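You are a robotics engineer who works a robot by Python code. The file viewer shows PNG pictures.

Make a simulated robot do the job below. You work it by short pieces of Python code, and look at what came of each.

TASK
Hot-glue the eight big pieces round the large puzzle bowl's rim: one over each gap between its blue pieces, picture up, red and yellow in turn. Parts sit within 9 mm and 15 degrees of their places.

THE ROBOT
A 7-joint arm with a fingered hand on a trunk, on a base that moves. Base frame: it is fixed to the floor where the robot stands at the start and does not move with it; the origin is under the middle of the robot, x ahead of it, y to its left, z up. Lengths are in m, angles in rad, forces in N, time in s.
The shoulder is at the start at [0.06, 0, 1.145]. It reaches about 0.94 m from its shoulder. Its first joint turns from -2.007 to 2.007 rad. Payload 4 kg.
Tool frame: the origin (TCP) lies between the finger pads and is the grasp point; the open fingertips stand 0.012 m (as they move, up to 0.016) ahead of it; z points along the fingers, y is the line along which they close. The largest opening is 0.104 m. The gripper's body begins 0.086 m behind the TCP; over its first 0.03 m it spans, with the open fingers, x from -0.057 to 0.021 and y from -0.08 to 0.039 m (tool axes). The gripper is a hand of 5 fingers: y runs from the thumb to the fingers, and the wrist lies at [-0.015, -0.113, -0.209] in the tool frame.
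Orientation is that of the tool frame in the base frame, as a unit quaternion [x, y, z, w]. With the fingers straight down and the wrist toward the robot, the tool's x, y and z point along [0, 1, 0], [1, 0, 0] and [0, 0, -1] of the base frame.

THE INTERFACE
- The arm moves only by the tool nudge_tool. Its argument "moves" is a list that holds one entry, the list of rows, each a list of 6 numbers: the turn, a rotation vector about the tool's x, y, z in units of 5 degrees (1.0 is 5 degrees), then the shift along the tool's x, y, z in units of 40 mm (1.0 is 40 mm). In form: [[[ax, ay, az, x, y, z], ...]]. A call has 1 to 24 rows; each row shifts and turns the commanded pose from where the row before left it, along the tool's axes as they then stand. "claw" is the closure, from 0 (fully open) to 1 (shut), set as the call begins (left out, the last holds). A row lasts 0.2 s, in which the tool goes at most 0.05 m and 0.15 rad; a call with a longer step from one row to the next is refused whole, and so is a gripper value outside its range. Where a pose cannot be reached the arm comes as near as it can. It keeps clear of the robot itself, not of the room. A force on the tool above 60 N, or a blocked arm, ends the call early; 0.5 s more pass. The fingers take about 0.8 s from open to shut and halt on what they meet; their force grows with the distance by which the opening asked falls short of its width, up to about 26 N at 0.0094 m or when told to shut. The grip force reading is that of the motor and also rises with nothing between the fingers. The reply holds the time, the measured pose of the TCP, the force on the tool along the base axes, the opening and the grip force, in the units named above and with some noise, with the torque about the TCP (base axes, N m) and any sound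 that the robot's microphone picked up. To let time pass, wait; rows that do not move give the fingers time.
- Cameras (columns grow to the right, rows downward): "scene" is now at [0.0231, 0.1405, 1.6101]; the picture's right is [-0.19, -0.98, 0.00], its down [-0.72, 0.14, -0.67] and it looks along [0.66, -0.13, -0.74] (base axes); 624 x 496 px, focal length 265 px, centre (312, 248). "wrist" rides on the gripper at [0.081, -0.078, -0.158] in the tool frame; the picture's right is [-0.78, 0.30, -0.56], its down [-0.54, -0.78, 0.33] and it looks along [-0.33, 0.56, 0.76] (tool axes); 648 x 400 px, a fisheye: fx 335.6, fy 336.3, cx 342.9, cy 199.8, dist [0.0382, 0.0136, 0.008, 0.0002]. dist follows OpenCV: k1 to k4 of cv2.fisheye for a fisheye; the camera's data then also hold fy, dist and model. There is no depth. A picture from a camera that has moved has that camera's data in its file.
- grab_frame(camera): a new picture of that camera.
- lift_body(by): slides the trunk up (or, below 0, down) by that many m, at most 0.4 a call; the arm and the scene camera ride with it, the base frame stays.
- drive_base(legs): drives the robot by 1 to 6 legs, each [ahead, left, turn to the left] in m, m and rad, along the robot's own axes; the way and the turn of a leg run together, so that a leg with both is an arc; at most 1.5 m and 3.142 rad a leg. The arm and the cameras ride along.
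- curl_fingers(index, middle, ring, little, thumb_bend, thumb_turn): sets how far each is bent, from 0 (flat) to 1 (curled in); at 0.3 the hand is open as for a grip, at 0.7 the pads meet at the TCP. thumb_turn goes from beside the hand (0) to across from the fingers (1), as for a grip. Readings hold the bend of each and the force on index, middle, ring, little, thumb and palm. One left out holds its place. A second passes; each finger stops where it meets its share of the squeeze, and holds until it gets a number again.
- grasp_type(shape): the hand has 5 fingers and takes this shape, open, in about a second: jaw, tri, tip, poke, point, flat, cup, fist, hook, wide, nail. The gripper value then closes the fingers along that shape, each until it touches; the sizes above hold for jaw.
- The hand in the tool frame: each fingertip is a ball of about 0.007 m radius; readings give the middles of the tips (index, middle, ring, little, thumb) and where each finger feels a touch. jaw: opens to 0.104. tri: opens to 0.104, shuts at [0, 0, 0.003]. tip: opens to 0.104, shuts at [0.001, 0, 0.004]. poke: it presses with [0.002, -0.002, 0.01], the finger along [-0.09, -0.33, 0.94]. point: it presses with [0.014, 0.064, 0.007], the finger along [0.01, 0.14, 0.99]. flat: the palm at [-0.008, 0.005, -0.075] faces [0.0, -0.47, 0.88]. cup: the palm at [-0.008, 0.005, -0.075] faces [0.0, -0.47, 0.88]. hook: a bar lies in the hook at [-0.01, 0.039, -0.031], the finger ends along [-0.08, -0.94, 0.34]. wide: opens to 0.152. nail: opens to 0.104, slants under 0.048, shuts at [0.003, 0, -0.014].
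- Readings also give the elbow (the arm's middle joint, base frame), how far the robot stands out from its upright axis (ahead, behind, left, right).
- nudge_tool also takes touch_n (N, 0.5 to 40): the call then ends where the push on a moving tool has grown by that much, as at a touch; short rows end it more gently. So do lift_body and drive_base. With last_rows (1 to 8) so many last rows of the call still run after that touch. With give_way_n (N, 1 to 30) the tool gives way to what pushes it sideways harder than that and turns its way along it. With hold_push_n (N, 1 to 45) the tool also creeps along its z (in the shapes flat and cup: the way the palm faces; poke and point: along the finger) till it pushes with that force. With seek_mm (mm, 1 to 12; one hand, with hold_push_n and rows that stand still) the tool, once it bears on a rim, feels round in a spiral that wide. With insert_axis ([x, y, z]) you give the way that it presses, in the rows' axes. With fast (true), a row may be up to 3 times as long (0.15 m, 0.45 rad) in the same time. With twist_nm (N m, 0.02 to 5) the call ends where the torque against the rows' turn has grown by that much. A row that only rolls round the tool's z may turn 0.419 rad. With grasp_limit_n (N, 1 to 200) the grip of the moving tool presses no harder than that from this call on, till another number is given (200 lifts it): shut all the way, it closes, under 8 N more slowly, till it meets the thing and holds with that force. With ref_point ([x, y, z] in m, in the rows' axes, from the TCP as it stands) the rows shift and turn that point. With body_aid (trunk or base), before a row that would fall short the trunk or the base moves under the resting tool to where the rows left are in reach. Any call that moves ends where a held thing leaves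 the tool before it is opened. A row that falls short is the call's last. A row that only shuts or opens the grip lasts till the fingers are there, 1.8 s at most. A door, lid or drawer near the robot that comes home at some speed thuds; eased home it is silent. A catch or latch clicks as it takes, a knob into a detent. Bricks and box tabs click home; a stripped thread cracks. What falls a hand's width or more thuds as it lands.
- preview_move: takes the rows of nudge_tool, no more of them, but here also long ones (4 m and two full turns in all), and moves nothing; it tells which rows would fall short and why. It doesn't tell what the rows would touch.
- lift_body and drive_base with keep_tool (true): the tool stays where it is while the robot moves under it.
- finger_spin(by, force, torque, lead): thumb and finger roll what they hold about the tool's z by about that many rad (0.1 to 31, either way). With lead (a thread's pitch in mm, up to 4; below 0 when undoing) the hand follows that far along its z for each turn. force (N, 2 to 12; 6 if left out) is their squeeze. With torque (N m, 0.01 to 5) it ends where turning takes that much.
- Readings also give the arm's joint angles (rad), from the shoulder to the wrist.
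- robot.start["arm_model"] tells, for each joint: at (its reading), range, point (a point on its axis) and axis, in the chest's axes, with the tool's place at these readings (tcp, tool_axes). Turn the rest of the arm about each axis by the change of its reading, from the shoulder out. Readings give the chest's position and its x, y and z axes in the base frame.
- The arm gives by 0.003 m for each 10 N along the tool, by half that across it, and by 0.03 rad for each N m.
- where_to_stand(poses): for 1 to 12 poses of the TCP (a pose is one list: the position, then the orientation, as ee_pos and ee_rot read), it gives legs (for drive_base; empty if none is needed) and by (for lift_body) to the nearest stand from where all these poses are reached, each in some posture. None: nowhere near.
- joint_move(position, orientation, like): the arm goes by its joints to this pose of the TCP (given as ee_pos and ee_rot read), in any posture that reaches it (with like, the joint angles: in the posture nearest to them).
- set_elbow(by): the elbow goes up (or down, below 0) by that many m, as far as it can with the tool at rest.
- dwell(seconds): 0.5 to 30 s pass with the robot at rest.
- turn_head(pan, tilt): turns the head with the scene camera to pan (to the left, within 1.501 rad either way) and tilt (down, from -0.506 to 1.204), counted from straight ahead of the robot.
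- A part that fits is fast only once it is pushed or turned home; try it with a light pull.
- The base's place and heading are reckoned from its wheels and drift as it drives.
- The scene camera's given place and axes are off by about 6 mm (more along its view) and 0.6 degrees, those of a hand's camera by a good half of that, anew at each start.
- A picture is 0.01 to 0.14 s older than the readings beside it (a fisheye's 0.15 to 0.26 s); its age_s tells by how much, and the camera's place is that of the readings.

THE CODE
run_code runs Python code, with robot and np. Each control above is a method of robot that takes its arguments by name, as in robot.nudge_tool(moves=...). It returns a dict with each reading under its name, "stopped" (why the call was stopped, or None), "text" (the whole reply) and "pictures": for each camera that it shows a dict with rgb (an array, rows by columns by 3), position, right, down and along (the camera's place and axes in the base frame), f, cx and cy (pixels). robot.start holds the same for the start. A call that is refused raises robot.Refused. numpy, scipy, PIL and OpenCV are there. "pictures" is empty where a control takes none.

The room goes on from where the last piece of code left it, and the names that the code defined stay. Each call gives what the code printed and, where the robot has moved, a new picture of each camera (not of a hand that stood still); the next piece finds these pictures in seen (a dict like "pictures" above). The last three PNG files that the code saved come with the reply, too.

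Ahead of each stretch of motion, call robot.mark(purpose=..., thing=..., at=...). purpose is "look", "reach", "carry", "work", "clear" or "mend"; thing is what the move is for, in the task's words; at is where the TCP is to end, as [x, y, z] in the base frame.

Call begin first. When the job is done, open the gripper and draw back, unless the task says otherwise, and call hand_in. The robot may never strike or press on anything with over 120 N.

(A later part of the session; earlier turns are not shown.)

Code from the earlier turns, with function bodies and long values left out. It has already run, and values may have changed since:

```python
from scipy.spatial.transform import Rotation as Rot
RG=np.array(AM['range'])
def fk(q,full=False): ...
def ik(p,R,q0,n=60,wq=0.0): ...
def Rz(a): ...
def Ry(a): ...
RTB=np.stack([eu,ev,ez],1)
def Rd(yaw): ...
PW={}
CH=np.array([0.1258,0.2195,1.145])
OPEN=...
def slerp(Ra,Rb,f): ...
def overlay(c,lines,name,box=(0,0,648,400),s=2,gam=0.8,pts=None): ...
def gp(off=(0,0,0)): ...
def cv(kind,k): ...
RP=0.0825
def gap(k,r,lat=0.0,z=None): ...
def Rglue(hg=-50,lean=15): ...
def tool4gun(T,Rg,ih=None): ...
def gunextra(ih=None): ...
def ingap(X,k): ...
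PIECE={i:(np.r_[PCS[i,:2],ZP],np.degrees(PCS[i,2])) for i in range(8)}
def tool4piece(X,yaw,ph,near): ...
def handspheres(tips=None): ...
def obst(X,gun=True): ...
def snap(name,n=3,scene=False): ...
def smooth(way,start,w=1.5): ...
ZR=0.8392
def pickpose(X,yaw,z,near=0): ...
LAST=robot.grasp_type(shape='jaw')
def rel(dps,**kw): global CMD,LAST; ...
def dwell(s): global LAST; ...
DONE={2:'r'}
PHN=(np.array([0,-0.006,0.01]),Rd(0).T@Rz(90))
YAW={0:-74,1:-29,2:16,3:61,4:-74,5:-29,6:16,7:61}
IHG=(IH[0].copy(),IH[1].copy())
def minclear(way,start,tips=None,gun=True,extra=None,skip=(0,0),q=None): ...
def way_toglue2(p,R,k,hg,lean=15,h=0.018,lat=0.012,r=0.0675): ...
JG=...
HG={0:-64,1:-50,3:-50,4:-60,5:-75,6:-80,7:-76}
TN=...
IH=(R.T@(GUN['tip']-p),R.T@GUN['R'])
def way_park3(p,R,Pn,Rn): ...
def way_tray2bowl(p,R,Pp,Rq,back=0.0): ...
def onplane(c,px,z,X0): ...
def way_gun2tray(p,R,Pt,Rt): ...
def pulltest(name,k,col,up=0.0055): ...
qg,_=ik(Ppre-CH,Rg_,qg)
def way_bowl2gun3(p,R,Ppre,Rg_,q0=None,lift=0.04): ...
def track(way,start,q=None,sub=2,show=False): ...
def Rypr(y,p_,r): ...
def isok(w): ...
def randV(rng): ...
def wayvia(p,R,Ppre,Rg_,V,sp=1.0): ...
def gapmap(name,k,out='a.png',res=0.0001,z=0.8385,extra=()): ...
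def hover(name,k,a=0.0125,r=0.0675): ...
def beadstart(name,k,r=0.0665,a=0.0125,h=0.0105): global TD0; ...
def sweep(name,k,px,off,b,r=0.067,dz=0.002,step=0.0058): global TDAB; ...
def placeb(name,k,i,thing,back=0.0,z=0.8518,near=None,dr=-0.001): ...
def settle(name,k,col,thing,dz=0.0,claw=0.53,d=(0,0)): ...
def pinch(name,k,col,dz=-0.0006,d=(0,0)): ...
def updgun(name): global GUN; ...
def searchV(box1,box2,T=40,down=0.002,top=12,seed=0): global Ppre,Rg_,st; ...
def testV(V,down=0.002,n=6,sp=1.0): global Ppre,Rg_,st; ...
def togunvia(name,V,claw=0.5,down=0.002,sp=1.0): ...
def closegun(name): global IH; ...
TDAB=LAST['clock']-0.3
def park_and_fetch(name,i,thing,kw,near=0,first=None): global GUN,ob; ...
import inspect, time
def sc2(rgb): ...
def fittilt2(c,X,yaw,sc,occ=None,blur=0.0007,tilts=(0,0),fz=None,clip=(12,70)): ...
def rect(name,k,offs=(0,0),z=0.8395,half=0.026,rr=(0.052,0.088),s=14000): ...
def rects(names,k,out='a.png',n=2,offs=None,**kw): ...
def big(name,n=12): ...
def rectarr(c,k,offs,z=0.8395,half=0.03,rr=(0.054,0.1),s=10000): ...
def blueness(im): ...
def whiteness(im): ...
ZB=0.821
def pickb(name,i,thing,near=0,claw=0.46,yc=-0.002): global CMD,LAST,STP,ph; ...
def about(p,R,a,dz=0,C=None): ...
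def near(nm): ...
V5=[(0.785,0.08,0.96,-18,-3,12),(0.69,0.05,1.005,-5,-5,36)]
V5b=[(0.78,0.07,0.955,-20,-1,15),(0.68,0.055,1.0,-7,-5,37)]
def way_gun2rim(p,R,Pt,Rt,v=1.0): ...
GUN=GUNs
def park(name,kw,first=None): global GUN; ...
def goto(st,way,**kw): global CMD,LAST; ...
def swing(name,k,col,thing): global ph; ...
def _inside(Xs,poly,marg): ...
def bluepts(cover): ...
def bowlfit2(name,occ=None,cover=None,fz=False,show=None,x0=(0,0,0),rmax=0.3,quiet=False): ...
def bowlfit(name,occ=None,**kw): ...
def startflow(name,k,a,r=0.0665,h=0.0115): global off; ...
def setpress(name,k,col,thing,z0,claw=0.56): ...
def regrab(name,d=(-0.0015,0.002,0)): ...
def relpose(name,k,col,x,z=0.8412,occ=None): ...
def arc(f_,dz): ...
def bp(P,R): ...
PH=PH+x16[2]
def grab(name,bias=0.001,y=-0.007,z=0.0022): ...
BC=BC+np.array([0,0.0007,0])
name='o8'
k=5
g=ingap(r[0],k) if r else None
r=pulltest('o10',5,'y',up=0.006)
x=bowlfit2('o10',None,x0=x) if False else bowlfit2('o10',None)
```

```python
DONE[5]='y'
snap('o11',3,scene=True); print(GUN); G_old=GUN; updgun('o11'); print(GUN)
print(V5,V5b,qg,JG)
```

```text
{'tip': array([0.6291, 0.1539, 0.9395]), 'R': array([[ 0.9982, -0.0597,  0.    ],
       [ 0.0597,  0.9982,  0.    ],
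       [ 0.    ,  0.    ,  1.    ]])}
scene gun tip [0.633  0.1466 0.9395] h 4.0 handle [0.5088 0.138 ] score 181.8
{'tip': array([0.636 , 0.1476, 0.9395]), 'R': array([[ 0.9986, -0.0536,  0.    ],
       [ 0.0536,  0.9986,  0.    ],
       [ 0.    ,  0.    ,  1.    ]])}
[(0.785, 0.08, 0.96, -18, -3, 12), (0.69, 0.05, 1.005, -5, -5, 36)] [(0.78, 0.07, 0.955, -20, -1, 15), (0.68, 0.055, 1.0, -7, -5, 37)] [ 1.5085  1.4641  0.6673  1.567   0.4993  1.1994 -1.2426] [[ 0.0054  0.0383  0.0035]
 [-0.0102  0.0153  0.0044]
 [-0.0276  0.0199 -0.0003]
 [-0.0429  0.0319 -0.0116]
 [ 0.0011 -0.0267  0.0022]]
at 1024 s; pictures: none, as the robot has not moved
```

```python
BC_old,PH_old=BC.copy(),PH
BC=BC+np.array([-0.0045,0.0007,0]); PH=PH+3.0
print(BC,PH,gap(7,RP))
CH0=CH.copy()
Pp,Rq=tool4piece(gap(7,RP),PH+45*7,PHN,61); Pp[2]=0.852; print(Pp,Rot.from_matrix(Rq@Rd(0).T).as_euler('ZYX',degrees=True))
qn=np.array(LAST['joint angles'])
for sh in [(0,0),(0.02,-0.02),(0.025,-0.03),(0.025,-0.05),(0.03,-0.04),(0.035,-0.02),(0.04,0),(0.035,-0.035),(0.03,-0.07),(0.04,-0.04)]:
    CH=CH0+np.r_[sh,0]
    q,e=ik(Pp-CH,Rq,qn,n=200)
    Pg_,Rg_=gp((0.001,-0.007,0.002)); q2,e2=ik(Pg_-CH,Rg_,qg,n=200)
    Ppre=gp((0.003,-0.07,0.02))[0]; q3,e3=ik(Ppre-CH,Rg_,qg,n=200)
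    print(sh,'place',round(e,4),q.round(2),'| grab',round(e2,4),q2.round(2),'| pre',q3.round(2))
CH=CH0.copy(); print(RG)
```

```text
[0.8139 0.1025 0.8383] 22.38048240579978 [0.8901 0.0708 0.8383]
[0.8924 0.0763 0.852 ] [67.3805  0.      0.    ]
(0, 0) place 0.0219 [ 0.37  1.67  0.91  0.05 -0.27  1.38 -1.61] | grab 0.0001 [ 1.52  1.52  0.67  1.73  0.52  1.02 -1.35] | pre [ 1.52  1.46  0.67  1.58  0.51  1.18 -1.25]
(0.02, -0.02) place 0.0019 [ 0.36  1.68  0.99  0.05 -0.35  1.41 -1.59] | grab 0.0 [ 1.56  1.51  0.65  1.81  0.52  0.97 -1.4 ] | pre [ 1.57  1.45  0.66  1.68  0.5   1.14 -1.3 ]
(0.025, -0.03) place 0.0002 [ 0.44  1.62  1.    0.26 -0.37  1.31 -1.54] | grab 0.0 [ 1.57  1.52  0.65  1.84  0.52  0.95 -1.42] | pre [ 1.58  1.45  0.66  1.71  0.5   1.11 -1.31]
(0.025, -0.05) place 0.0 [ 0.45  1.59  0.99  0.37 -0.37  1.24 -1.5 ] | grab 0.0 [ 1.57  1.53  0.66  1.89  0.53  0.89 -1.44] | pre [ 1.58  1.45  0.66  1.77  0.51  1.06 -1.34]
(0.03, -0.04) place 0.0 [ 0.48  1.59  1.    0.4  -0.38  1.24 -1.51] | grab 0.0 [ 1.58  1.52  0.65  1.87  0.52  0.92 -1.44] | pre [ 1.59  1.45  0.65  1.75  0.5   1.09 -1.33]
(0.035, -0.02) place 0.0 [ 0.5   1.59  1.    0.37 -0.38  1.27 -1.54] | grab 0.0 [ 1.59  1.5   0.64  1.84  0.5   0.98 -1.41] | pre [ 1.6   1.44  0.64  1.7   0.49  1.14 -1.31]
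(0.04, 0) place 0.0001 [ 0.52  1.6   1.01  0.33 -0.38  1.31 -1.57] | grab 0.0 [ 1.61  1.49  0.62  1.8   0.49  1.04 -1.39] | pre [ 1.6   1.44  0.63  1.65  0.48  1.2  -1.29]
(0.035, -0.035) place 0.0 [ 0.51  1.58  1.    0.44 -0.38  1.23 -1.51] | grab 0.0 [ 1.59  1.52  0.64  1.87  0.51  0.94 -1.43] | pre [ 1.6   1.44  0.65  1.74  0.5   1.1  -1.33]
(0.03, -0.07) place 0.0 [ 0.48  1.56  0.99  0.51 -0.38  1.16 -1.45] | grab 0.0 [ 1.58  1.55  0.66  1.94  0.54  0.83 -1.48] | pre [ 1.58  1.46  0.66  1.83  0.52  1.01 -1.37]
(0.04, -0.04) place 0.0 [ 0.54  1.56  1.    0.51 -0.39  1.19 -1.49] | grab 0.0 [ 1.6   1.52  0.63  1.89  0.51  0.93 -1.45] | pre [ 1.61  1.44  0.64  1.77  0.49  1.09 -1.34]
[[-1.9548  1.9548]
 [-0.3142  2.7053]
 [-2.5656  2.5656]
 [ 0.0349  2.6529]
 [-2.8623  2.8623]
 [-2.0071  2.0071]
 [-3.002   3.002 ]]
at 1024 s; pictures: none, as the robot has not moved
```

```python
def simcycle2(k,i,back=0.0,hg=None):
    global GUN,IH
    hg=HG[k] if hg is None else hg
    Pg_,Rg_=gp((0.001,-0.007,0.002))
    q,_=ik(Pg_-CH,Rg_,[1.597,1.58,0.745,1.726,0.386,0.984,-1.253]); IHs=IH
    print('glue'); q=minclear(way_toglue2(Pg_,Rg_,k,hg),(Pg_,Rg_),JG,False,gunextra(),(3,2),q); print('   elbow,wrist',(fk(q,True)[2][[3,5]]+CH).round(2))
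    st=tool4gun(gap(k,0.0675,-0.011,ZR+0.009),Rglue(hg,15))
    Rpk=Rz(1.5)@Ry(0.8); Th=np.array([0.503,0.149,0.8695+0.001])-Rpk@[-0.1245,0,-0.07]; PS=tool4gun(Th,Rpk)
    print('park'); q=minclear(way_park3(*st,*PS),st,JG,False,gunextra(),(2,2),q)
    Pt,Rt=pickpose(*PIECE[i],0.85)
    print('fetch'); q=minclear(way_gun2tray(*PS,Pt,Rt),PS,OPEN,True,None,(4,2),q)
    Pp,Rq=tool4piece(gap(k,RP),PH+45*k,PHN,YAW[k]); Pp[2]=0.852; st=(np.r_[Pt[:2],ZB],Rt)
    print('carry'); q=minclear(way_tray2bowl(*st,Pp,Rq,back),st,TN,True,None,(2,0),q); print('   elbow,wrist',(fk(q,True)[2][[3,5]]+CH).round(2))
    return q
print('gap5 ref'); _=simcycle2(5,3)
for sh in [(0.025,-0.06),(0.03,-0.08)]:
    CH=CH0+np.r_[sh,0]; print('=====',sh); _=simcycle2(7,4,back=0.02)
CH=CH0.copy(); print(LAST['text'][:1500])
```

```text
gap5 ref
glue
   rows 21 {'table': (26, 3), 'bowl': (36, 18)} ik 0.0002 dq [0.2 0.2 0.2 0.1 0.6 0.4 0.5] q [ 1.34  1.29  1.03  1.87  1.82  0.16 -0.31]
   elbow,wrist [[ 0.26 -0.11  1.24]
 [ 0.53  0.01  1.05]]
park
   rows 10 {'table': (22, 7), 'bowl': (36, 2)} ik 0.0002 dq [0.4 0.3 0.4 0.4 1.2 0.7 1. ] q [ 1.59  1.48  0.64  1.85  0.59  0.91 -1.38]
fetch
   rows 14 {'tray': (64, 11), 'gun': (51, 4)} ik 0.0002 dq [2.1 1.  1.5 0.3 0.5 1.  1. ] q [-0.68  1.   -0.39  1.59  0.65  0.02 -0.11]
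carry
   rows 11 {'table': (41, 10), 'tray': (32, 2), 'card': (69, 8), 'bowl': (-4, 10)} ik 0.0001 dq [0.9 0.4 0.3 0.3 0.2 0.2 0.2] q [ 0.24  1.01 -0.12  1.44  0.46  0.05 -0.33]
   elbow,wrist [[0.47 0.15 1.33]
 [0.68 0.05 1.06]]
===== (0.025, -0.06)
glue
   rows 21 {'table': (26, 3), 'bowl': (36, 18)} ik 0.0002 dq [0.5 0.9 0.7 0.2 0.6 1.1 0.8] q [ 1.15  2.25  1.81  1.84  0.79 -0.79 -0.06]
   elbow,wrist [[ 0.32 -0.09  0.92]
 [ 0.61  0.06  1.05]]
park
   rows 10 {'table': (22, 7), 'card': (69, 2), 'bowl': (36, 2)} ik 0.0001 dq [0.9 2.5 1.8 0.5 1.4 3.2 2.1] q [ 1.66  1.54  0.65  2.02  0.57  0.74 -1.48]
fetch
   rows 15 {'tray': (61, 12), 'gun': (50, 4)} ik 0.0001 dq [2.8 1.2 2.1 0.5 0.7 1.  1.1] q [-1.38  1.23 -0.91  1.6   0.98  0.31  0.25]
carry
   rows 12 {'table': (41, 11), 'tray': (32, 2), 'wall': (39, 11), 'card': (47, 9), 'bowl': (-4, 11)} ik 0.0001 dq [2.9 1.3 2.4 1.5 1.9 1.6 2.1] q [ 0.42  1.54  0.72  0.41 -0.08  1.2  -1.54]
   elbow,wrist [[ 0.53  0.01  1.16]
 [ 0.86 -0.03  1.06]]
===== (0.03, -0.08)
glue
   rows 21 {'table': (26, 3), 'bowl': (36, 18)} ik 0.0002 dq [0.5 1.  0.6 0.2 0.5 1.2 0.7] q [ 1.1   2.32  1.85  1.88  0.72 -0.85 -0.05]
   elbow,wrist [[ 0.33 -0.09  0.91]
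 [ 0.61  0.06  1.05]]
park
   rows 10 {'table': (22, 7), 'card': (69, 2), 'bowl': (36, 2)} ik 0.0001 dq [1.  2.5 1.7 0.5 1.8 3.  2. ] q [ 1.65  1.55  0.63  2.06  0.62  0.7  -1.55]
fetch
   rows 15 {'tray': (61, 12), 'gun': (50, 4)} ik 0.0001 dq [3.  1.2 2.3 0.6 0.6 1.  1.3] q [-1.44  1.28 -0.97  1.56  1.    0.37  0.3 ]
carry
   rows 12 {'table': (41, 11), 'tray': (32, 2), 'wall': (39, 11), 'card': (47, 9), 'bowl': (-4, 11)} ik 0.0001 dq [3.  1.5 2.4 1.4 1.9 1.6 2.5] q [ 0.42  1.48  0.65  0.53 -0.    1.12 -1.54]
   elbow,wrist [[ 0.53 -0.01  1.18]
 [ 0.86 -0.03  1.06]]
clock: 1023.8
ee_pos: [0.7645, -0.1792, 0.855]
ee_rot: [0.9, 0.437, -0.003, 0.0]
contact_force: [0.6, 1.8, -2.8]
mean force: [0.61, 0.71, -1.99]
ft_torque: [-0.08, -0.03, 0.05]
grip_width: 0.0294
grasp_force: 7.5
shape: tri
bend: [0.6, 0.58, 1.0, 1.0, 0.59, 1.0]
finger forces: [3.7, 2.9, 0.0, 0.0, 9.6, 0.0]
fingertips: [[0.0087, 0.0202, 0.0038], [-0.0087, 0.0225, 0.0039], [-0.0244, -0.0046, -0.0647], [-0.0373, -0.0056, -0.0715], [-0.0003, -0.0227, 0.0036]]
touch: [[0.0104, 0.0208, 0.0123], [-0.0086, 0.0204, 0.0107], -, -, [-0.0009, -0.0248, 0.0116]]
joint angles: [0.236, 0.998, -0.115, 1.464, 0.347, 0.044, -0.213]
elbow: [0.4955, 0.0197, 1.3373]
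joints allow a turn about the tool's z of: [2.094, -2.094]
trunk travel left (down, up): [-0.728, 0.262]
robot x, y, heading: [0.1764, 0.1813, -0.272]
stands out: [0.717, 0.276, 0.276, 0.276]
chest position: [0.1798, 0.1774, 1.1466]
chest axes: [[0.964, -0.2658, -0.0022], [0.2658, 0.964, -0.0001], [0.0021, -0.0005, 1.0]]
head pan, tilt: [-0.194, 0.829]
at 1024 s; pictures: none, as the robot has not moved
```

```python
CH=CH0+[0.03,-0.035,0]
Pg_,Rg_=gp((0.001,-0.007,0.002))
q0,_=ik(Pg_-CH,Rg_,[1.597,1.58,0.745,1.726,0.386,0.984,-1.253])
Rpk=Rz(1.5)@Ry(0.8); Th=np.array([0.503,0.149,0.8695+0.001])-Rpk@[-0.1245,0,-0.07]; PS=tool4gun(Th,Rpk)
IH=IHG
for hg in (-100,-90,-83,-76,-64,-50):
    print('hg',hg); q=minclear(way_toglue2(Pg_,Rg_,7,hg),(Pg_,Rg_),JG,False,gunextra(),(3,2),q0); print('   elbow,wrist',(fk(q,True)[2][[3,5]]+CH).round(2).tolist())
    st=tool4gun(gap(7,0.0675,-0.011,ZR+0.009),Rglue(hg,15))
    q=minclear(way_park3(*st,*PS),st,JG,False,gunextra(),(2,2),q)
CH=CH0.copy()
```

```text
hg -100
   rows 22 {'table': (26, 3), 'bowl': (36, 19)} ik 0.0002 dq [1.  1.5 0.7 0.3 1.4 1.5 1.8] q [ 0.77  2.59  2.14  1.82 -0.05 -0.99  0.29]
   elbow,wrist [[0.35, 0.06, 0.85], [0.62, 0.18, 1.02]]
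   rows 11 {'table': (20, 8), 'bowl': (34, 2)} ik 0.0001 dq [2.  1.4 1.8 0.6 0.9 1.6 1.5] q [ 1.93  1.75  0.85  1.97 -0.04  0.73 -0.95]
hg -90
   rows 21 {'table': (26, 3), 'bowl': (37, 18)} ik 0.0002 dq [0.9 1.5 0.8 0.2 0.9 1.5 1. ] q [ 0.9   2.62  2.14  1.85  0.25 -0.9  -0.01]
   elbow,wrist [[0.32, 0.05, 0.84], [0.61, 0.14, 1.02]]
   rows 11 {'table': (19, 8), 'bowl': (33, 2)} ik 0.0002 dq [1.8 2.5 1.6 0.5 1.8 2.8 2. ] q [ 1.69  1.52  0.65  1.97  0.51  0.81 -1.41]
hg -83
   rows 21 {'table': (25, 3), 'bowl': (36, 18)} ik 0.0002 dq [0.7 1.3 0.8 0.2 0.9 1.5 0.8] q [ 1.07  2.53  1.99  1.85  0.5  -0.83 -0.13]
   elbow,wrist [[0.31, 0.01, 0.86], [0.61, 0.1, 1.02]]
   rows 10 {'table': (21, 7), 'bowl': (36, 2)} ik 0.1175 dq [1.3 1.2 1.4 0.4 4.1 1.5 5. ] q [ 1.93  2.26  1.27  2.01  2.06 -1.03 -2.98]
hg -76
   rows 20 {'table': (27, 3), 'bowl': (37, 17)} ik 0.0002 dq [0.5 1.5 1.  0.2 0.8 1.6 0.9] q [ 1.21  2.35  1.8   1.82  0.77 -0.7  -0.19]
   elbow,wrist [[0.3, -0.05, 0.9], [0.61, 0.07, 1.02]]
   rows 10 {'table': (20, 7), 'card': (69, 2), 'bowl': (36, 2)} ik 0.1175 dq [1.  1.2 1.2 0.4 3.7 1.6 4.7] q [ 1.93  2.26  1.27  2.01  2.06 -1.03 -2.98]
hg -64
   rows 20 {'table': (25, 3), 'card': (45, 16), 'bowl': (36, 17)} ik 0.0002 dq [0.3 0.2 0.2 0.2 0.4 0.3 0.6] q [ 1.15  1.43  1.04  1.73  1.47  0.19 -0.09]
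   elbow,wrist [[0.36, -0.13, 1.2], [0.62, 0.01, 1.02]]
   rows 10 {'table': (20, 7), 'card': (30, 2), 'bowl': (35, 2)} ik 0.0001 dq [0.6 0.2 0.4 0.4 0.9 0.5 1.1] q [ 1.74  1.56  0.69  1.97  0.41  0.78 -1.33]
hg -50
   rows 19 {'table': (26, 3), 'card': (10, 16), 'bowl': (36, 16)} ik 0.0002 dq [0.4 0.2 0.2 0.3 0.4 0.1 0.8] q [0.96 1.22 0.68 1.54 1.06 0.68 0.47]
   elbow,wrist [[0.4, -0.09, 1.27], [0.64, -0.05, 1.02]]
   rows 10 {'table': (19, 7), 'card': (-7, 2), 'bowl': (33, 2)} ik 0.0001 dq [0.7 0.4 0.3 0.6 0.8 0.2 1.7] q [ 1.73  1.55  0.69  1.97  0.43  0.79 -1.34]
at 1024 s; pictures: none, as the robot has not moved
```

```python
for sh in [(0.03,-0.035),(0.033,-0.02)]:
  CH=CH0+np.r_[sh,0]
  q0,_=ik(Pg_-CH,Rg_,[1.597,1.58,0.745,1.726,0.386,0.984,-1.253])
  for hg in (-64,-67,-70):
    print(sh,'hg',hg); w=way_toglue2(Pg_,Rg_,7,hg,lat=-0.0135); q=minclear(w,(Pg_,Rg_),JG,False,gunextra(),(3,2),q0); print('   elbow,wrist',(fk(q,True)[2][[3,5]]+CH).round(2).tolist())
    st=tool4gun(gap(7,0.0675,0.015,ZR+0.009),Rglue(hg,15))
    q=minclear([(st[0],st[1],0.005)],w[-1][:2],JG,False,gunextra(),(0,0),q)
    q=minclear(way_park3(*st,*PS),st,JG,False,gunextra(),(2,2),q)
CH=CH0.copy()
```

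```text
(0.03, -0.035) hg -64
   rows 20 {'table': (25, 3), 'card': (22, 17), 'bowl': (36, 17)} ik 0.0002 dq [0.3 0.2 0.1 0.2 0.4 0.3 0.7] q [1.15 1.34 0.95 1.72 1.39 0.3  0.06]
   elbow,wrist [[0.35, -0.13, 1.22], [0.61, -0.01, 1.02]]
   rows 8 {'table': (48, 7), 'card': (23, 0), 'bowl': (3, 7)} ik 0.0001 dq [0.  0.1 0.1 0.  0.1 0.1 0.2] q [ 1.14  1.45  1.04  1.72  1.51  0.19 -0.14]
   rows 10 {'table': (20, 7), 'card': (50, 2), 'bowl': (35, 2)} ik 0.0001 dq [0.5 0.1 0.4 0.5 1.  0.6 1.1] q [ 1.7   1.53  0.66  1.97  0.49  0.8  -1.39]
(0.03, -0.035) hg -67
   rows 20 {'table': (25, 3), 'card': (31, 17), 'bowl': (36, 17)} ik 0.0002 dq [0.2 0.2 0.2 0.2 0.5 0.3 0.5] q [ 1.23  1.5   1.12  1.76  1.63  0.11 -0.31]
   elbow,wrist [[0.33, -0.15, 1.17], [0.6, 0.0, 1.02]]
   rows 8 {'table': (48, 7), 'card': (32, 0), 'bowl': (3, 7)} ik 0.0002 dq [0.1 0.1 0.1 0.  0.3 0.1 0.2] q [ 1.11  1.41  1.    1.75  1.94  0.24 -0.51]
   rows 10 {'table': (20, 7), 'card': (59, 2), 'bowl': (35, 2)} ik 0.0001 dq [0.5 0.2 0.4 0.5 1.3 0.7 1.1] q [ 1.59  1.46  0.57  1.97  0.67  0.87 -1.54]
(0.03, -0.035) hg -70
   rows 20 {'table': (26, 3), 'card': (40, 17), 'bowl': (36, 17)} ik 0.0002 dq [0.2 1.2 1.  0.2 0.6 1.5 1. ] q [ 1.35  1.96  1.5   1.79  1.16 -0.37 -0.23]
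   elbow,wrist [[0.29, -0.13, 1.01], [0.6, 0.02, 1.02]]
   rows 8 {'table': (48, 7), 'card': (41, 0), 'bowl': (3, 7)} ik 0.0 dq [0.1 0.1 0.  0.  0.1 0.  0.1] q [ 1.28  2.04  1.53  1.77  1.02 -0.41 -0.15]
   rows 10 {'table': (20, 7), 'card': (68, 2), 'bowl': (35, 2)} ik 0.0002 dq [0.6 1.  1.1 0.4 1.  1.7 1. ] q [ 1.8   1.61  0.74  1.97  0.28  0.75 -1.22]
(0.033, -0.02) hg -64
   rows 20 {'table': (25, 3), 'card': (22, 17), 'bowl': (36, 17)} ik 0.0002 dq [0.3 0.2 0.1 0.2 0.4 0.3 0.7] q [1.15 1.3  0.9  1.71 1.34 0.36 0.13]
   elbow,wrist [[0.36, -0.11, 1.24], [0.61, -0.01, 1.02]]
   rows 8 {'table': (48, 7), 'card': (23, 0), 'bowl': (3, 7)} ik 0.0 dq [0.  0.1 0.1 0.  0.1 0.1 0.1] q [ 1.13  1.39  0.97  1.71  1.44  0.27 -0.01]
   rows 10 {'table': (20, 7), 'card': (50, 2), 'bowl': (35, 2)} ik 0.0001 dq [0.5 0.2 0.4 0.5 1.  0.6 1.1] q [ 1.72  1.52  0.66  1.94  0.45  0.84 -1.35]
(0.033, -0.02) hg -67
   rows 20 {'table': (25, 3), 'card': (31, 17), 'bowl': (36, 17)} ik 0.0002 dq [0.3 0.2 0.1 0.2 0.4 0.3 0.5] q [ 1.21  1.4   1.02  1.74  1.48  0.22 -0.08]
   elbow,wrist [[0.34, -0.13, 1.2], [0.6, 0.0, 1.02]]
   rows 8 {'table': (48, 7), 'card': (32, 0), 'bowl': (3, 7)} ik 0.0002 dq [0.1 0.1 0.1 0.  0.3 0.1 0.3] q [ 1.16  1.45  1.04  1.74  1.79  0.19 -0.4 ]
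   rows 10 {'table': (20, 7), 'card': (59, 2), 'bowl': (35, 2)} ik 0.0001 dq [0.5 0.2 0.4 0.4 1.2 0.7 1.1] q [ 1.66  1.48  0.61  1.94  0.56  0.88 -1.44]
(0.033, -0.02) hg -70
   rows 20 {'table': (26, 3), 'card': (40, 17), 'bowl': (36, 17)} ik 0.0002 dq [0.3 0.3 0.3 0.2 1.4 0.5 0.6] q [ 1.22  1.44  1.07  1.77  1.95  0.17 -0.57]
   elbow,wrist [[0.34, -0.13, 1.19], [0.6, 0.02, 1.02]]
   rows 8 {'table': (48, 7), 'card': (41, 0), 'bowl': (3, 7)} ik 0.0 dq [0.1 0.1 0.1 0.  0.1 0.1 0. ] q [ 1.11  1.39  0.98  1.76  2.11  0.28 -0.63]
   rows 10 {'table': (20, 7), 'card': (68, 2), 'bowl': (35, 2)} ik 0.0001 dq [0.6 0.2 0.5 0.4 1.6 0.7 1. ] q [ 1.61  1.44  0.56  1.94  0.64  0.91 -1.5 ]
at 1024 s; pictures: none, as the robot has not moved
```

```python
CH=CH0+[0.033,-0.02,0]
def tcost(way,start,q,v=1.9):
    Q,e=track(way,start,q,sub=1); d=np.abs(np.diff(Q,axis=0)).max(1)
    return np.maximum(0.2,d/v).sum(),len(d),d.max()/0.2,e,Q[-1]
qp=np.array([1.66,1.48,0.61,1.94,0.56,0.88,-1.44])
Pt,Rt=pickpose(*PIECE[4],0.85); Pp,Rq=tool4piece(gap(7,RP),PH+45*7,PHN,61); Pp[2]=0.852; stp=(np.r_[Pt[:2],ZB],Rt)
a=tcost(way_gun2tray(*PS,Pt,Rt),PS,qp); print(a)
q=ik(stp[0]-CH,Rt,a[4])[0]; b=tcost(way_tray2bowl(*stp,Pp,Rq,0.02),stp,q); print(b)
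CH=CH0.copy()
Pt3,Rt3=pickpose(*PIECE[3],0.85); a=tcost(way_gun2tray(*PS,Pt3,Rt3),PS,np.array([1.555, 1.478, 0.632, 1.813, 0.581, 0.956, -1.358])); print('ref p3',a)
CH=CH0+[0.033,-0.02,0]
Q,e=track(way_gun2tray(*PS,Pt,Rt),PS,qp,show=True)
CH=CH0.copy()
```

```text
(np.float64(3.2146311096298428), 15, np.float64(2.54046041565568), np.float64(0.00012314222276444764), array([-1.3644,  1.1797, -0.8955,  1.725 ,  1.2549,  0.2453, -0.0864]))
(np.float64(2.6011267068621517), 12, np.float64(3.180777915589855), np.float64(0.00017620758734989556), array([ 0.4701,  1.578 ,  0.8262,  0.3398, -0.1928,  1.2761, -1.5716]))
ref p3 (np.float64(2.8332941925583683), 14, np.float64(2.1072348617734487), np.float64(0.00012960688004707882), array([-0.6752,  1.0018, -0.3925,  1.5863,  0.6383,  0.0206, -0.0953]))
[0.501 0.14  0.874] [ 1.65  1.48  0.62  1.93  0.56  0.88 -1.43] [ 0.19 -0.15  1.18]
[0.51  0.129 0.877] [ 1.64  1.47  0.63  1.9   0.57  0.91 -1.4 ] [ 0.2  -0.15  1.18]
[0.517 0.1   0.886] [ 1.63  1.43  0.63  1.84  0.57  0.98 -1.34] [ 0.2  -0.15  1.19]
[0.533 0.069 0.913] [ 1.61  1.31  0.68  1.82  0.58  0.99 -1.28] [ 0.2  -0.14  1.23]
[0.564 0.05  0.962] [ 1.59  1.1   0.76  1.86  0.62  0.9  -1.21] [ 0.21 -0.12  1.3 ]
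[0.609 0.054 0.995] [ 1.5   0.91  0.84  1.89  0.65  0.73 -1.14] [ 0.24 -0.08  1.36]
[0.662 0.076 1.011] [ 1.31  0.74  0.85  1.9   0.65  0.51 -1.04] [ 0.28 -0.03  1.4 ]
[0.7   0.121 1.011] [ 1.05  0.62  0.77  1.91  0.62  0.31 -0.89] [0.32 0.02 1.43]
[0.722 0.186 0.997] [ 0.68  0.56  0.58  1.94  0.6   0.13 -0.72] [0.36 0.08 1.44]
[0.729 0.255 0.977] [ 0.18  0.53  0.24  1.94  0.63  0.02 -0.54] [0.39 0.16 1.45]
[0.71  0.326 0.95 ] [-0.31  0.56 -0.08  1.97  0.77 -0.06 -0.44] [0.4  0.25 1.44]
[0.685 0.398 0.92 ] [-0.82  0.69 -0.43  1.94  1.02 -0.05 -0.39] [0.37 0.36 1.41]
[0.669 0.457 0.89 ] [-1.23  0.94 -0.77  1.85  1.19  0.12 -0.25] [0.31 0.46 1.35]
[0.668 0.489 0.861] [-1.33  1.11 -0.85  1.76  1.19  0.2  -0.1 ] [0.29 0.5  1.3 ]
[0.669 0.499 0.85 ] [-1.35  1.16 -0.86  1.73  1.19  0.22 -0.05] [0.29 0.51 1.29]
at 1024 s; pictures: none, as the robot has not moved
```

```python
CH=CH0+[0.033,-0.02,0]
GUNs=GUN; GUN={'tip':np.array([0.632,0.151,0.9395]),'R':Rz(3)}
def clear_(way,start,tips,skip):
    S=handspheres(tips); path=smooth(way,start,1.5); m={}; pp=start
    for j,(p_,R_) in enumerate(path):
        if skip[0]<=j<len(path)-skip[1]:
            for f_ in(0.5,1):
                X=pp[0]+(p_-pp[0])*f_+S[:,:3]@slerp(pp[1],R_,f_).T
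                for k,v in obst(X,True).items(): m[k]=min(m.get(k,1),(v-S[:,3]).min())
        pp=(p_,R_)
    return m
def way_f(p,R,Pt,Rt,x):
    G=GUN['R']; dx=float(np.clip((G.T@(gp((0.006,0,0))[0]-p))[0],0.0,0.014)); s=x[15]
    w=[(p+G@[0.003+dx*0.8,-0.010,0.002],R,0.009+dx*0.35),(p+G@[0.006+dx,-0.07,0.02],R,0.04)]
    for j in range(3):
        v=x[5*j:5*j+5]; w.append((v[:3],Rz(v[4])@slerp(R,Rt,v[3]),s,0.30))
    return w+[((Pt[0]+0.005,Pt[1]-0.04,0.895),slerp(R,Rt,0.99),s*1.1,0.3),(Pt,Rt,0.05)]
def way_c(p,R,Pp,Rq,y):
    s=y[8]
    return [(p+[0,-0.002,0.025],R,0.024),(y[0:3],slerp(R,Rq,y[3]),s,0.33),(y[4:7],slerp(R,Rq,y[7]),s,0.33),(Pp+[-0.003,0,0.016],Rq,0.033),(Pp,Rq,0.009)]
x0=np.array([0.575,0.04,0.985,0.25,0, 0.69,0.085,1.02,0.65,0, 0.735,0.24,0.985,0.85,0, 0.075])
y0=np.array([0.715,0.393,0.885,0.25, 0.845,0.127,0.888,0.92, 0.08])
def ev(x,y):
    w=way_f(*PS,Pt,Rt,x); a=tcost(w,PS,qp); m=clear_(w,PS,OPEN,(4,2))
    q=ik(stp[0]-CH,Rt,a[4])[0]; w2=way_c(*stp,Pp,Rq,y); b=tcost(w2,stp,q); m2=clear_(w2,stp,TN,(2,3))
    pen=sum(max(0,0.045-v) for v in m.values())*100+sum(max(0,0.026-v) for v in m2.values())*100+(a[3]>0.001)*5+(b[3]>0.001)*5
    return a[0]+b[0]+pen+0.1*(a[2]+b[2]),a,b,m,m2
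best=ev(x0,y0); bx,by=x0,y0; print(best[0],best[3],best[4])
rng=np.random.default_rng(1); t0=time.time(); n=0
sx=np.array([0.02,0.02,0.015,0.07,7]*3+[0.006]); sy=np.array([0.02,0.02,0.005,0.08,0.008,0.008,0.003,0.03,0.006])
while time.time()-t0<150:
    x=bx+rng.normal(size=16)*sx*(rng.random(16)<0.3); y=by+rng.normal(size=9)*sy*(rng.random(9)<0.3); x[[3,8,13]]=np.clip(x[[3,8,13]],0,1); y[[3,7]]=np.clip(y[[3,7]],0,1); x[15]=min(x[15],0.095); y[8]=min(y[8],0.095)
    r=ev(x,y); n+=1
    if r[0]<best[0]: best,bx,by=r,x,y
print(n,best[0],best[1],best[2]); print({k:round(v,3) for k,v in best[3].items()},{k:round(v,3) for k,v in best[4].items()}); print(bx.round(3),by.round(3))
CH=CH0.copy(); GUN=GUNs
```

```text
7.300127202960729 {'table': np.float64(0.08221143941655576), 'tray': np.float64(0.06621143941655572), 'wall': np.float64(0.20425610380097148), 'card': np.float64(0.07484221265136298), 'bowl': np.float64(0.11593019787525533), 'gun': np.float64(0.055660546191136716)} {'table': np.float64(0.0511167134169316), 'tray': np.float64(0.03511671341693158), 'wall': np.float64(0.051129769236809355), 'card': np.float64(0.049995601085731964), 'bowl': np.float64(0.015345589614305662), 'gun': np.float64(0.11350995411474898)}
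1348 5.160868453040375 (np.float64(2.6000000000000005), 13, np.float64(1.5781522376057713), np.float64(0.00018282252420726298), array([-0.2152,  1.048 ,  0.6699,  1.725 ,  1.3014, -0.871 , -1.0433])) (np.float64(2.2071402450992808), 11, np.float64(1.959129841805161), np.float64(0.00016422279043173157), array([ 0.3805,  1.5267,  0.2131,  0.3401,  0.449 ,  1.2891, -1.6784]))
{'table': np.float64(0.088), 'tray': np.float64(0.072), 'wall': np.float64(0.194), 'card': np.float64(0.067), 'bowl': np.float64(0.1), 'gun': np.float64(0.049)} {'table': np.float64(0.043), 'tray': np.float64(0.027), 'wall': np.float64(0.049), 'card': np.float64(0.047), 'bowl': np.float64(0.027), 'gun': np.float64(0.107)}
[  0.62    0.052   0.981   0.253  -7.38    0.722   0.082   1.062   0.533 -15.929   0.747   0.265   1.013   0.669 -22.284   0.088] [0.688 0.412 0.861 0.319 0.869 0.089 0.912 0.878 0.091]
at 1024 s; pictures: none, as the robot has not moved
```

```python
CH=CH0+[0.033,-0.02,0]
GUNs=GUN; GUN={'tip':np.array([0.632,0.151,0.9395]),'R':Rz(3)}
by[2]=0.868
Q,e=track(way_f(*PS,Pt,Rt,bx),PS,qp,show=True); q=ik(stp[0]-CH,Rt,Q[-1])[0]; print(); Q,e=track(way_c(*stp,Pp,Rq,by),stp,q,show=True)
for t in range(8):
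    x=bx+rng.normal(size=16)*np.array([0.006,0.006,0.006,0.015,2]*3+[0]); qq=ik(PS[0]-CH,PS[1],qp+rng.normal(size=7)*0.12)[0]
    a=tcost(way_f(*PS,Pt,Rt,x),PS,qq); q=ik(stp[0]-CH,Rt,a[4])[0]; b=tcost(way_c(*stp,Pp,Rq,by),stp,q)
    print(round(a[0],2),round(a[2],1),a[4].round(1),round(b[0],2),round(b[2],1),b[4].round(1))
CH=CH0.copy(); GUN=GUNs
```

```text
[0.501 0.14  0.874] [ 1.65  1.48  0.62  1.93  0.56  0.88 -1.43] [ 0.19 -0.15  1.18]
[0.51  0.127 0.877] [ 1.63  1.46  0.63  1.9   0.57  0.91 -1.4 ] [ 0.2  -0.15  1.18]
[0.519 0.095 0.888] [ 1.62  1.42  0.64  1.83  0.57  0.98 -1.33] [ 0.2  -0.15  1.2 ]
[0.554 0.068 0.923] [ 1.6   1.28  0.72  1.84  0.63  0.91 -1.27] [ 0.21 -0.14  1.24]
[0.619 0.059 0.979] [ 1.54  1.05  0.86  1.9   0.75  0.67 -1.19] [ 0.23 -0.11  1.32]
[0.685 0.074 1.031] [ 1.38  0.78  0.93  1.92  0.84  0.41 -1.02] [ 0.26 -0.05  1.39]
[0.725 0.126 1.048] [ 1.1   0.59  0.86  1.95  0.89  0.18 -0.83] [0.31 0.02 1.44]
[0.739 0.209 1.027] [ 0.76  0.54  0.77  2.    1.   -0.1  -0.73] [0.35 0.07 1.44]
[0.733 0.293 0.994] [ 0.4   0.58  0.66  2.    1.17 -0.33 -0.78] [0.39 0.12 1.44]
[0.706 0.374 0.947] [ 0.13  0.69  0.64  1.96  1.26 -0.55 -0.91] [0.44 0.17 1.41]
[0.681 0.445 0.9  ] [-0.1   0.85  0.63  1.86  1.34 -0.72 -1.03] [0.48 0.22 1.38]
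[0.671 0.487 0.863] [-0.23  0.98  0.61  1.76  1.34 -0.81 -1.04] [0.5  0.26 1.34]
[0.669 0.499 0.85 ] [-0.26  1.02  0.6   1.73  1.33 -0.82 -1.03] [0.51 0.27 1.33]

[0.669 0.498 0.83 ] [-0.27  1.07  0.58  1.71  1.28 -0.82 -0.98] [0.51 0.28 1.32]
[0.675 0.473 0.85 ] [-0.19  0.99  0.58  1.79  1.21 -0.71 -1.05] [0.5  0.25 1.34]
[0.695 0.407 0.867] [ 0.03  0.89  0.54  1.88  0.97 -0.42 -1.18] [0.49 0.19 1.36]
[0.735 0.328 0.879] [ 0.23  0.87  0.48  1.81  0.79 -0.08 -1.34] [0.48 0.14 1.37]
[0.78  0.248 0.89 ] [ 0.34  0.9   0.38  1.6   0.66  0.28 -1.46] [0.48 0.1  1.36]
[0.825 0.168 0.901] [ 0.41  1.01  0.31  1.29  0.54  0.64 -1.54] [0.49 0.08 1.33]
[0.863 0.103 0.903] [ 0.44  1.19  0.28  0.9   0.45  0.97 -1.6 ] [0.51 0.06 1.28]
[0.882 0.081 0.883] [ 0.42  1.37  0.28  0.59  0.4   1.17 -1.65] [0.53 0.06 1.22]
[0.89  0.077 0.864] [ 0.4   1.48  0.27  0.4   0.39  1.27 -1.67] [0.54 0.06 1.18]
[0.892 0.076 0.855] [ 0.39  1.52  0.27  0.36  0.39  1.28 -1.67] [0.54 0.06 1.16]
[0.892 0.076 0.852] [ 0.39  1.53  0.27  0.34  0.39  1.29 -1.67] [0.54 0.06 1.16]
2.64 2.2 [-0.3  1.   0.5  1.7  1.4 -0.8 -1. ] 2.21 2.0 [ 0.4  1.5  0.4  0.3  0.2  1.3 -1.6]
2.6 1.8 [-0.1  1.1  0.8  1.7  1.2 -1.  -1.1] 2.28 2.4 [ 0.3  1.5 -0.   0.3  0.7  1.3 -1.7]
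2.8 1.5 [-0.2  1.1  0.7  1.7  1.3 -0.9 -1. ] 2.22 2.0 [ 0.4  1.5  0.1  0.3  0.5  1.3 -1.7]
2.6 1.9 [-0.1  1.1  0.8  1.7  1.3 -0.9 -1.1] 2.27 2.3 [ 0.3  1.5  0.   0.3  0.6  1.3 -1.7]
2.8 1.9 [-0.4  1.   0.5  1.7  1.4 -0.7 -1. ] 2.21 2.0 [ 0.4  1.5  0.5  0.3  0.2  1.3 -1.6]
2.81 2.0 [-0.3  1.   0.6  1.7  1.4 -0.8 -1. ] 2.21 2.0 [ 0.4  1.5  0.4  0.3  0.3  1.3 -1.7]
2.6 1.4 [-0.2  1.1  0.7  1.7  1.3 -0.9 -1.1] 2.24 2.1 [ 0.4  1.5  0.1  0.3  0.6  1.3 -1.7]
2.81 2.0 [-0.1  1.1  0.8  1.7  1.2 -1.  -1.1] 2.31 2.6 [ 0.3  1.5 -0.1  0.3  0.7  1.3 -1.7]
at 1024 s; pictures: none, as the robot has not moved
```

```python
print(np.degrees(np.arctan2(RTB[1,0],RTB[0,0])))
GUN={'tip':np.array([0.634,0.149,0.9395]),'R':Rz(3.3)}
testV(V5,down=0.004); testV(V5b,down=0.004)
```

```text
-15.258000763809374
[(0.785, 0.08, 0.96, -18, -3, 12), (0.69, 0.05, 1.005, -5, -5, 36)] [[0.9, 1.1, 1.4], [0.8, 1.1, 1.4], [0.9, 1.1, 1.5], [0.8, 1.1, 1.3], [0.9, 1.1, 1.5], [0.8, 1.1, 1.5]] True
   rows 18 {'table': (57, 17), 'card': (48, 12), 'bowl': (29, 4), 'gun': (39, 17)} ik 0.0002 dq [1.4 0.5 1.3 0.3 0.1 0.8 0.7] q [ 1.65  1.59  0.85  1.59  0.26  1.11 -1.07]
[(0.78, 0.07, 0.955, -20, -1, 15), (0.68, 0.055, 1.0, -7, -5, 37)] [[0.9, 1.1, 1.5], [0.8, 1.1, 1.4], [0.8, 1.1, 1.7], [0.8, 1.1, 1.4], [0.9, 1.1, 1.4], [0.8, 1.1, 1.3]] True
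   rows 17 {'table': (57, 16), 'card': (52, 11), 'bowl': (34, 4), 'gun': (39, 16)} ik 0.0002 dq [1.5 0.6 1.5 0.3 0.1 0.9 0.7] q [ 1.66  1.59  0.85  1.59  0.25  1.11 -1.07]
at 1024 s; pictures: scene, wrist
```

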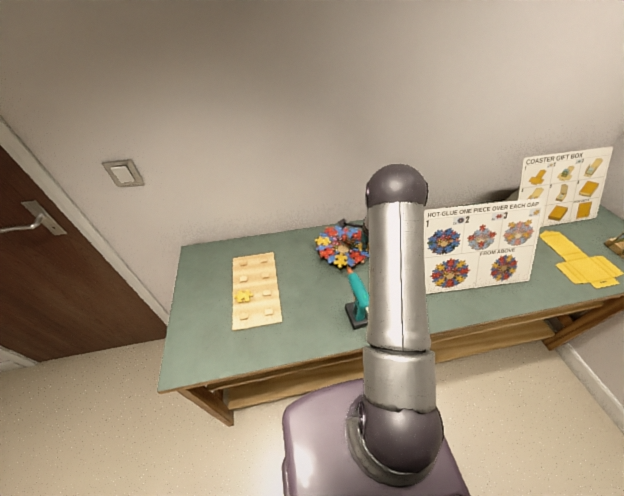

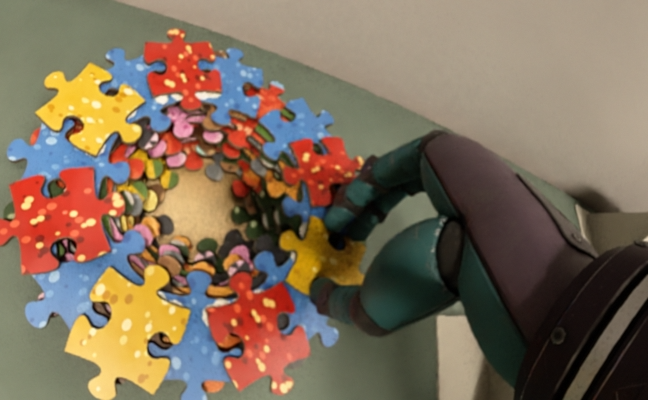

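```python
qg_=qg; qg=np.array([1.5,1.40,0.55,1.58,0.62,1.22,-1.36])
searchV([(0.76,0.80),(0.05,0.13),(0.94,0.99),(-28,-8),(-10,6),(0,25)],[(0.66,0.72),(0.03,0.09),(0.98,1.03),(-15,8),(-14,4),(22,48)],T=40,down=0.004,top=10)
qg=qg_
```

```text
838 tried 585 good
0.19 17 1.1 [[0.76, 0.09, 0.98, -9.47, 3.56, 24.26], [0.69, 0.05, 1.01, 0.91, 2.25, 37.39]] [ 1.6  1.5  0.7  1.6  0.4  1.2 -1.2]
0.17 17 1.1 [[0.77, 0.05, 0.98, -20.32, 3.86, 17.3], [0.68, 0.05, 1.0, -0.81, -4.02, 42.03]] [ 1.6  1.5  0.7  1.6  0.4  1.2 -1.2]
0.2 17 1.1 [[0.78, 0.12, 0.98, -12.33, 3.2, 22.65], [0.7, 0.06, 0.98, -0.74, 0.49, 34.45]] [ 1.6  1.5  0.7  1.6  0.4  1.1 -1.2]
0.17 17 1.1 [[0.79, 0.06, 0.97, -14.25, 5.83, 19.94], [0.71, 0.05, 1.01, -13.74, 0.4, 37.42]] [ 1.6  1.5  0.7  1.6  0.5  1.2 -1.2]
0.27 17 1.2 [[0.79, 0.05, 0.97, -19.43, -0.47, 21.22], [0.68, 0.04, 1.0, -4.69, -1.32, 43.02]] [ 1.6  1.5  0.8  1.6  0.3  1.1 -1.1]
0.26 17 1.2 [[0.79, 0.07, 0.95, -16.65, 5.46, 21.94], [0.69, 0.07, 0.99, -9.71, -3.75, 44.66]] [ 1.6  1.5  0.8  1.6  0.4  1.1 -1.1]
0.31 17 1.2 [[0.76, 0.05, 0.94, -24.51, 2.01, 16.63], [0.71, 0.08, 0.98, -9.31, 2.72, 35.92]] [ 1.6  1.6  0.8  1.6  0.3  1.1 -1.1]
0.22 17 1.2 [[0.79, 0.12, 0.95, -12.57, 2.73, 17.1], [0.7, 0.06, 1.01, -7.06, 3.69, 41.61]] [ 1.6  1.5  0.8  1.6  0.4  1.1 -1.2]
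0.27 17 1.2 [[0.76, 0.07, 0.96, -20.11, 1.06, 19.6], [0.7, 0.04, 1.02, -2.9, 0.06, 33.3]] [ 1.6  1.5  0.8  1.6  0.3  1.1 -1.1]
0.2 17 1.2 [[0.78, 0.06, 0.95, -16.59, 1.69, 9.04], [0.67, 0.06, 1.0, -3.64, 2.81, 38.57]] [ 1.6  1.5  0.7  1.6  0.4  1.2 -1.2]
at 1024 s; pictures: none, as the robot has not moved
```

```python
V5c=[(0.775,0.06,0.975,-17,4,18),(0.69,0.05,1.003,-5,-1,40)]
testV(V5c,down=0.004)
```

```text
[(0.775, 0.06, 0.975, -17, 4, 18), (0.69, 0.05, 1.003, -5, -1, 40)] [[0.7, 1.2, 1.1], [0.7, 1.2, 1.2], [0.7, 1.2, 1.3], [0.7, 1.2, 1.0], [0.7, 1.2, 1.2], [0.7, 1.2, 1.3]] True
   rows 17 {'table': (57, 16), 'card': (46, 11), 'bowl': (33, 4), 'gun': (39, 16)} ik 0.0002 dq [1.1 0.5 1.  0.3 0.3 0.8 0.9] q [ 1.55  1.48  0.7   1.59  0.47  1.17 -1.23]
at 1024 s; pictures: scene, wrist
```

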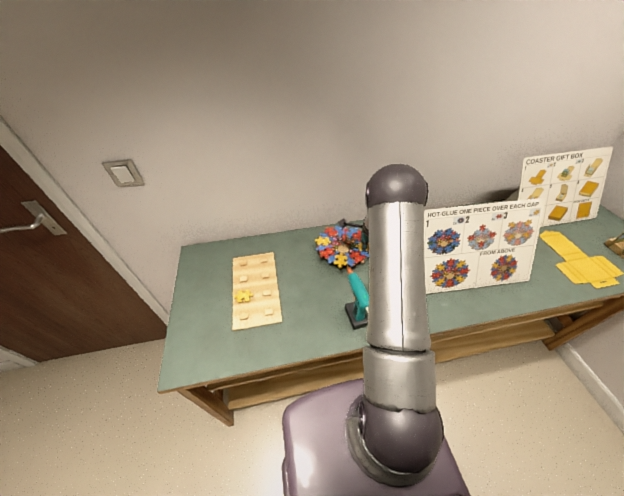

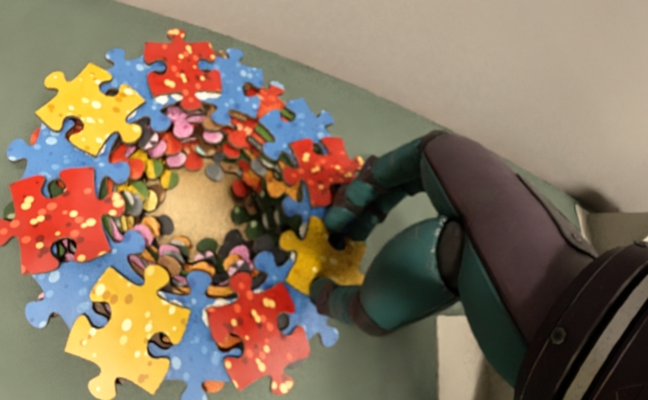

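```python
ok=togunvia('p1',V5c,claw=0.56,down=0.003); print(ok,GUN)
```

```text
rows 17 {'table': (57, 16), 'card': (46, 11), 'bowl': (34, 4), 'gun': (39, 16)} ik 0.0002 dq [1.1 0.5 1.  0.3 0.3 0.8 0.9] q [ 1.55  1.48  0.7   1.59  0.47  1.17 -1.23]
t=1028.7 stop=None p=[0.513  0.0724 0.8902] ypr=[  6.  -10.5  74.7] F=[-0.2 -0.1  0.1] w=0.0463 gf=0.1 bend=[0.52, 0.52, 0.95, 0.96, 0.51, 1.0] ff=[0.1, 0.0, 0.0, 0.1, 0.1, 0.1]
   q=[1.543, 1.482, 0.691, 1.581, 0.475, 1.171, -1.23] elbow=[ 0.1917 -0.1293  1.1821] chest=[0.1257 0.2169 1.1481]
   err mm [-2.  -0.4  0.7] deg [-0.06  0.14 -0.16]
   rows 17  took 4.9
t=1029.6 stop=None p=[0.513  0.0725 0.8899] ypr=[  6.  -10.5  74.7] F=[ 1.   0.8 -0.4] w=0.0957 gf=0.0 bend=[0.32, 0.31, 0.36, 0.37, 0.34, 0.98] ff=[0.0, 0.1, 0.0, 0.1, 0.1, 0.0]
   q=[1.543, 1.482, 0.691, 1.581, 0.475, 1.171, -1.23] elbow=[ 0.1917 -0.1293  1.1821] chest=[0.1258 0.2168 1.1481]
track [0.6348 0.1478 0.9395] [ 4.2 -0.   0.1] n 102 / 104 med 0.27 inl 0.97
True {'tip': array([0.6348, 0.1478, 0.9395]), 'R': array([[ 0.9973, -0.073 ,  0.    ],
       [ 0.073 ,  0.9973,  0.    ],
       [ 0.    ,  0.    ,  1.    ]])}
at 1030 s; pictures: scene, wrist, a.png
```

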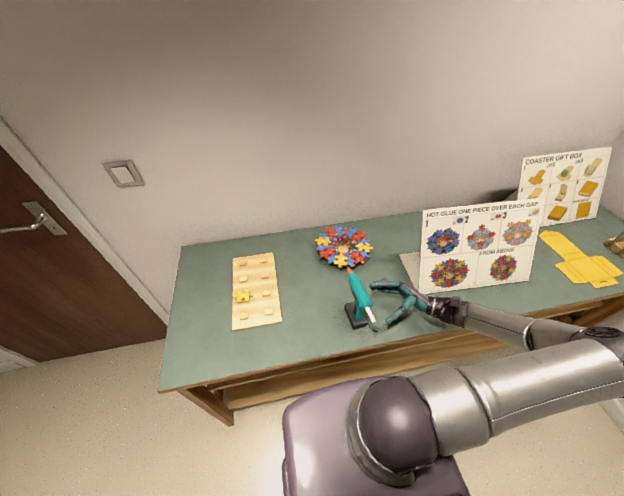

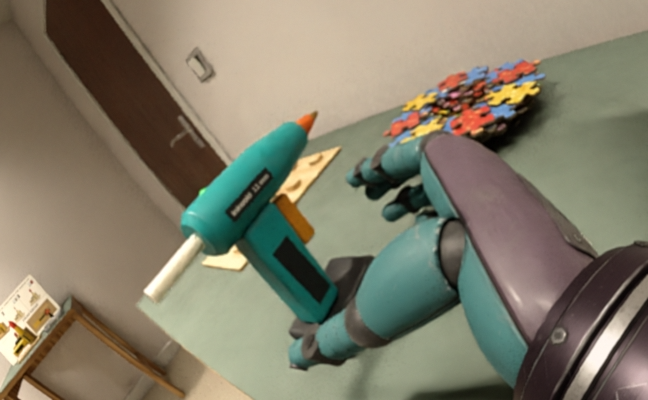

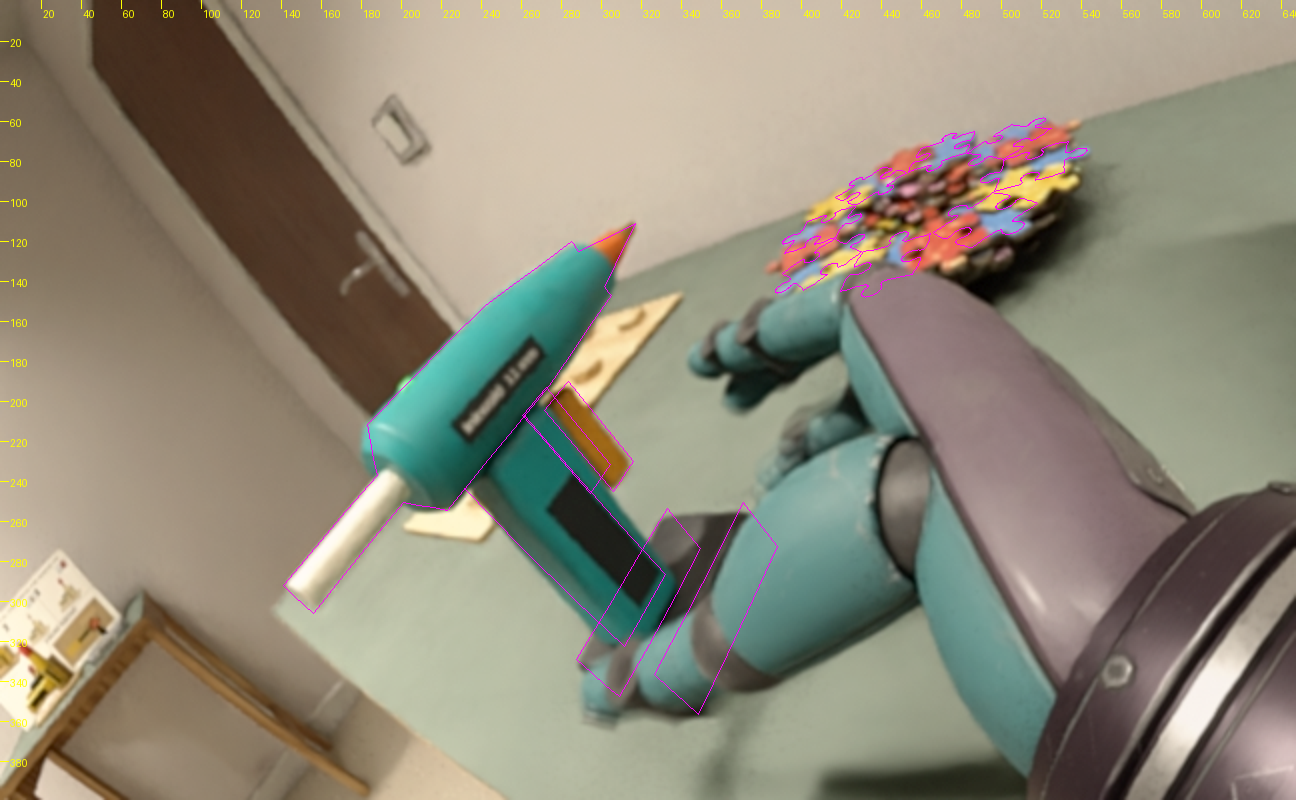

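```python
c=cv('S','p1')
overlay(c,[],'a.png',box=(170,320,570,460),s=4)
for px in [(228,423),(232,421),(549,349),(553,346)]:
    print(px,onplane(c,np.array(px,float),0.0).round(3))
print(RTB.T@np.r_[LAST['robot x, y, heading'][:2],0],LAST['stands out'])
for z in (0.15,0.2,0.25,0.3): print(z,onplane(c,np.array((240,408.),float),z).round(3),onplane(c,np.array((440,358.),float),z).round(3))
```

```text
Traceback (most recent call last):
  File "code367", line 4, in <module>
    print(px,onplane(c,np.array(px,float),0.0).round(3))
             ~~~~~~~^^^^^^^^^^^^^^^^^^^^^^^^^^
TypeError: onplane() missing 1 required positional argument: 'X0'
at 1030 s; pictures: a.png
```

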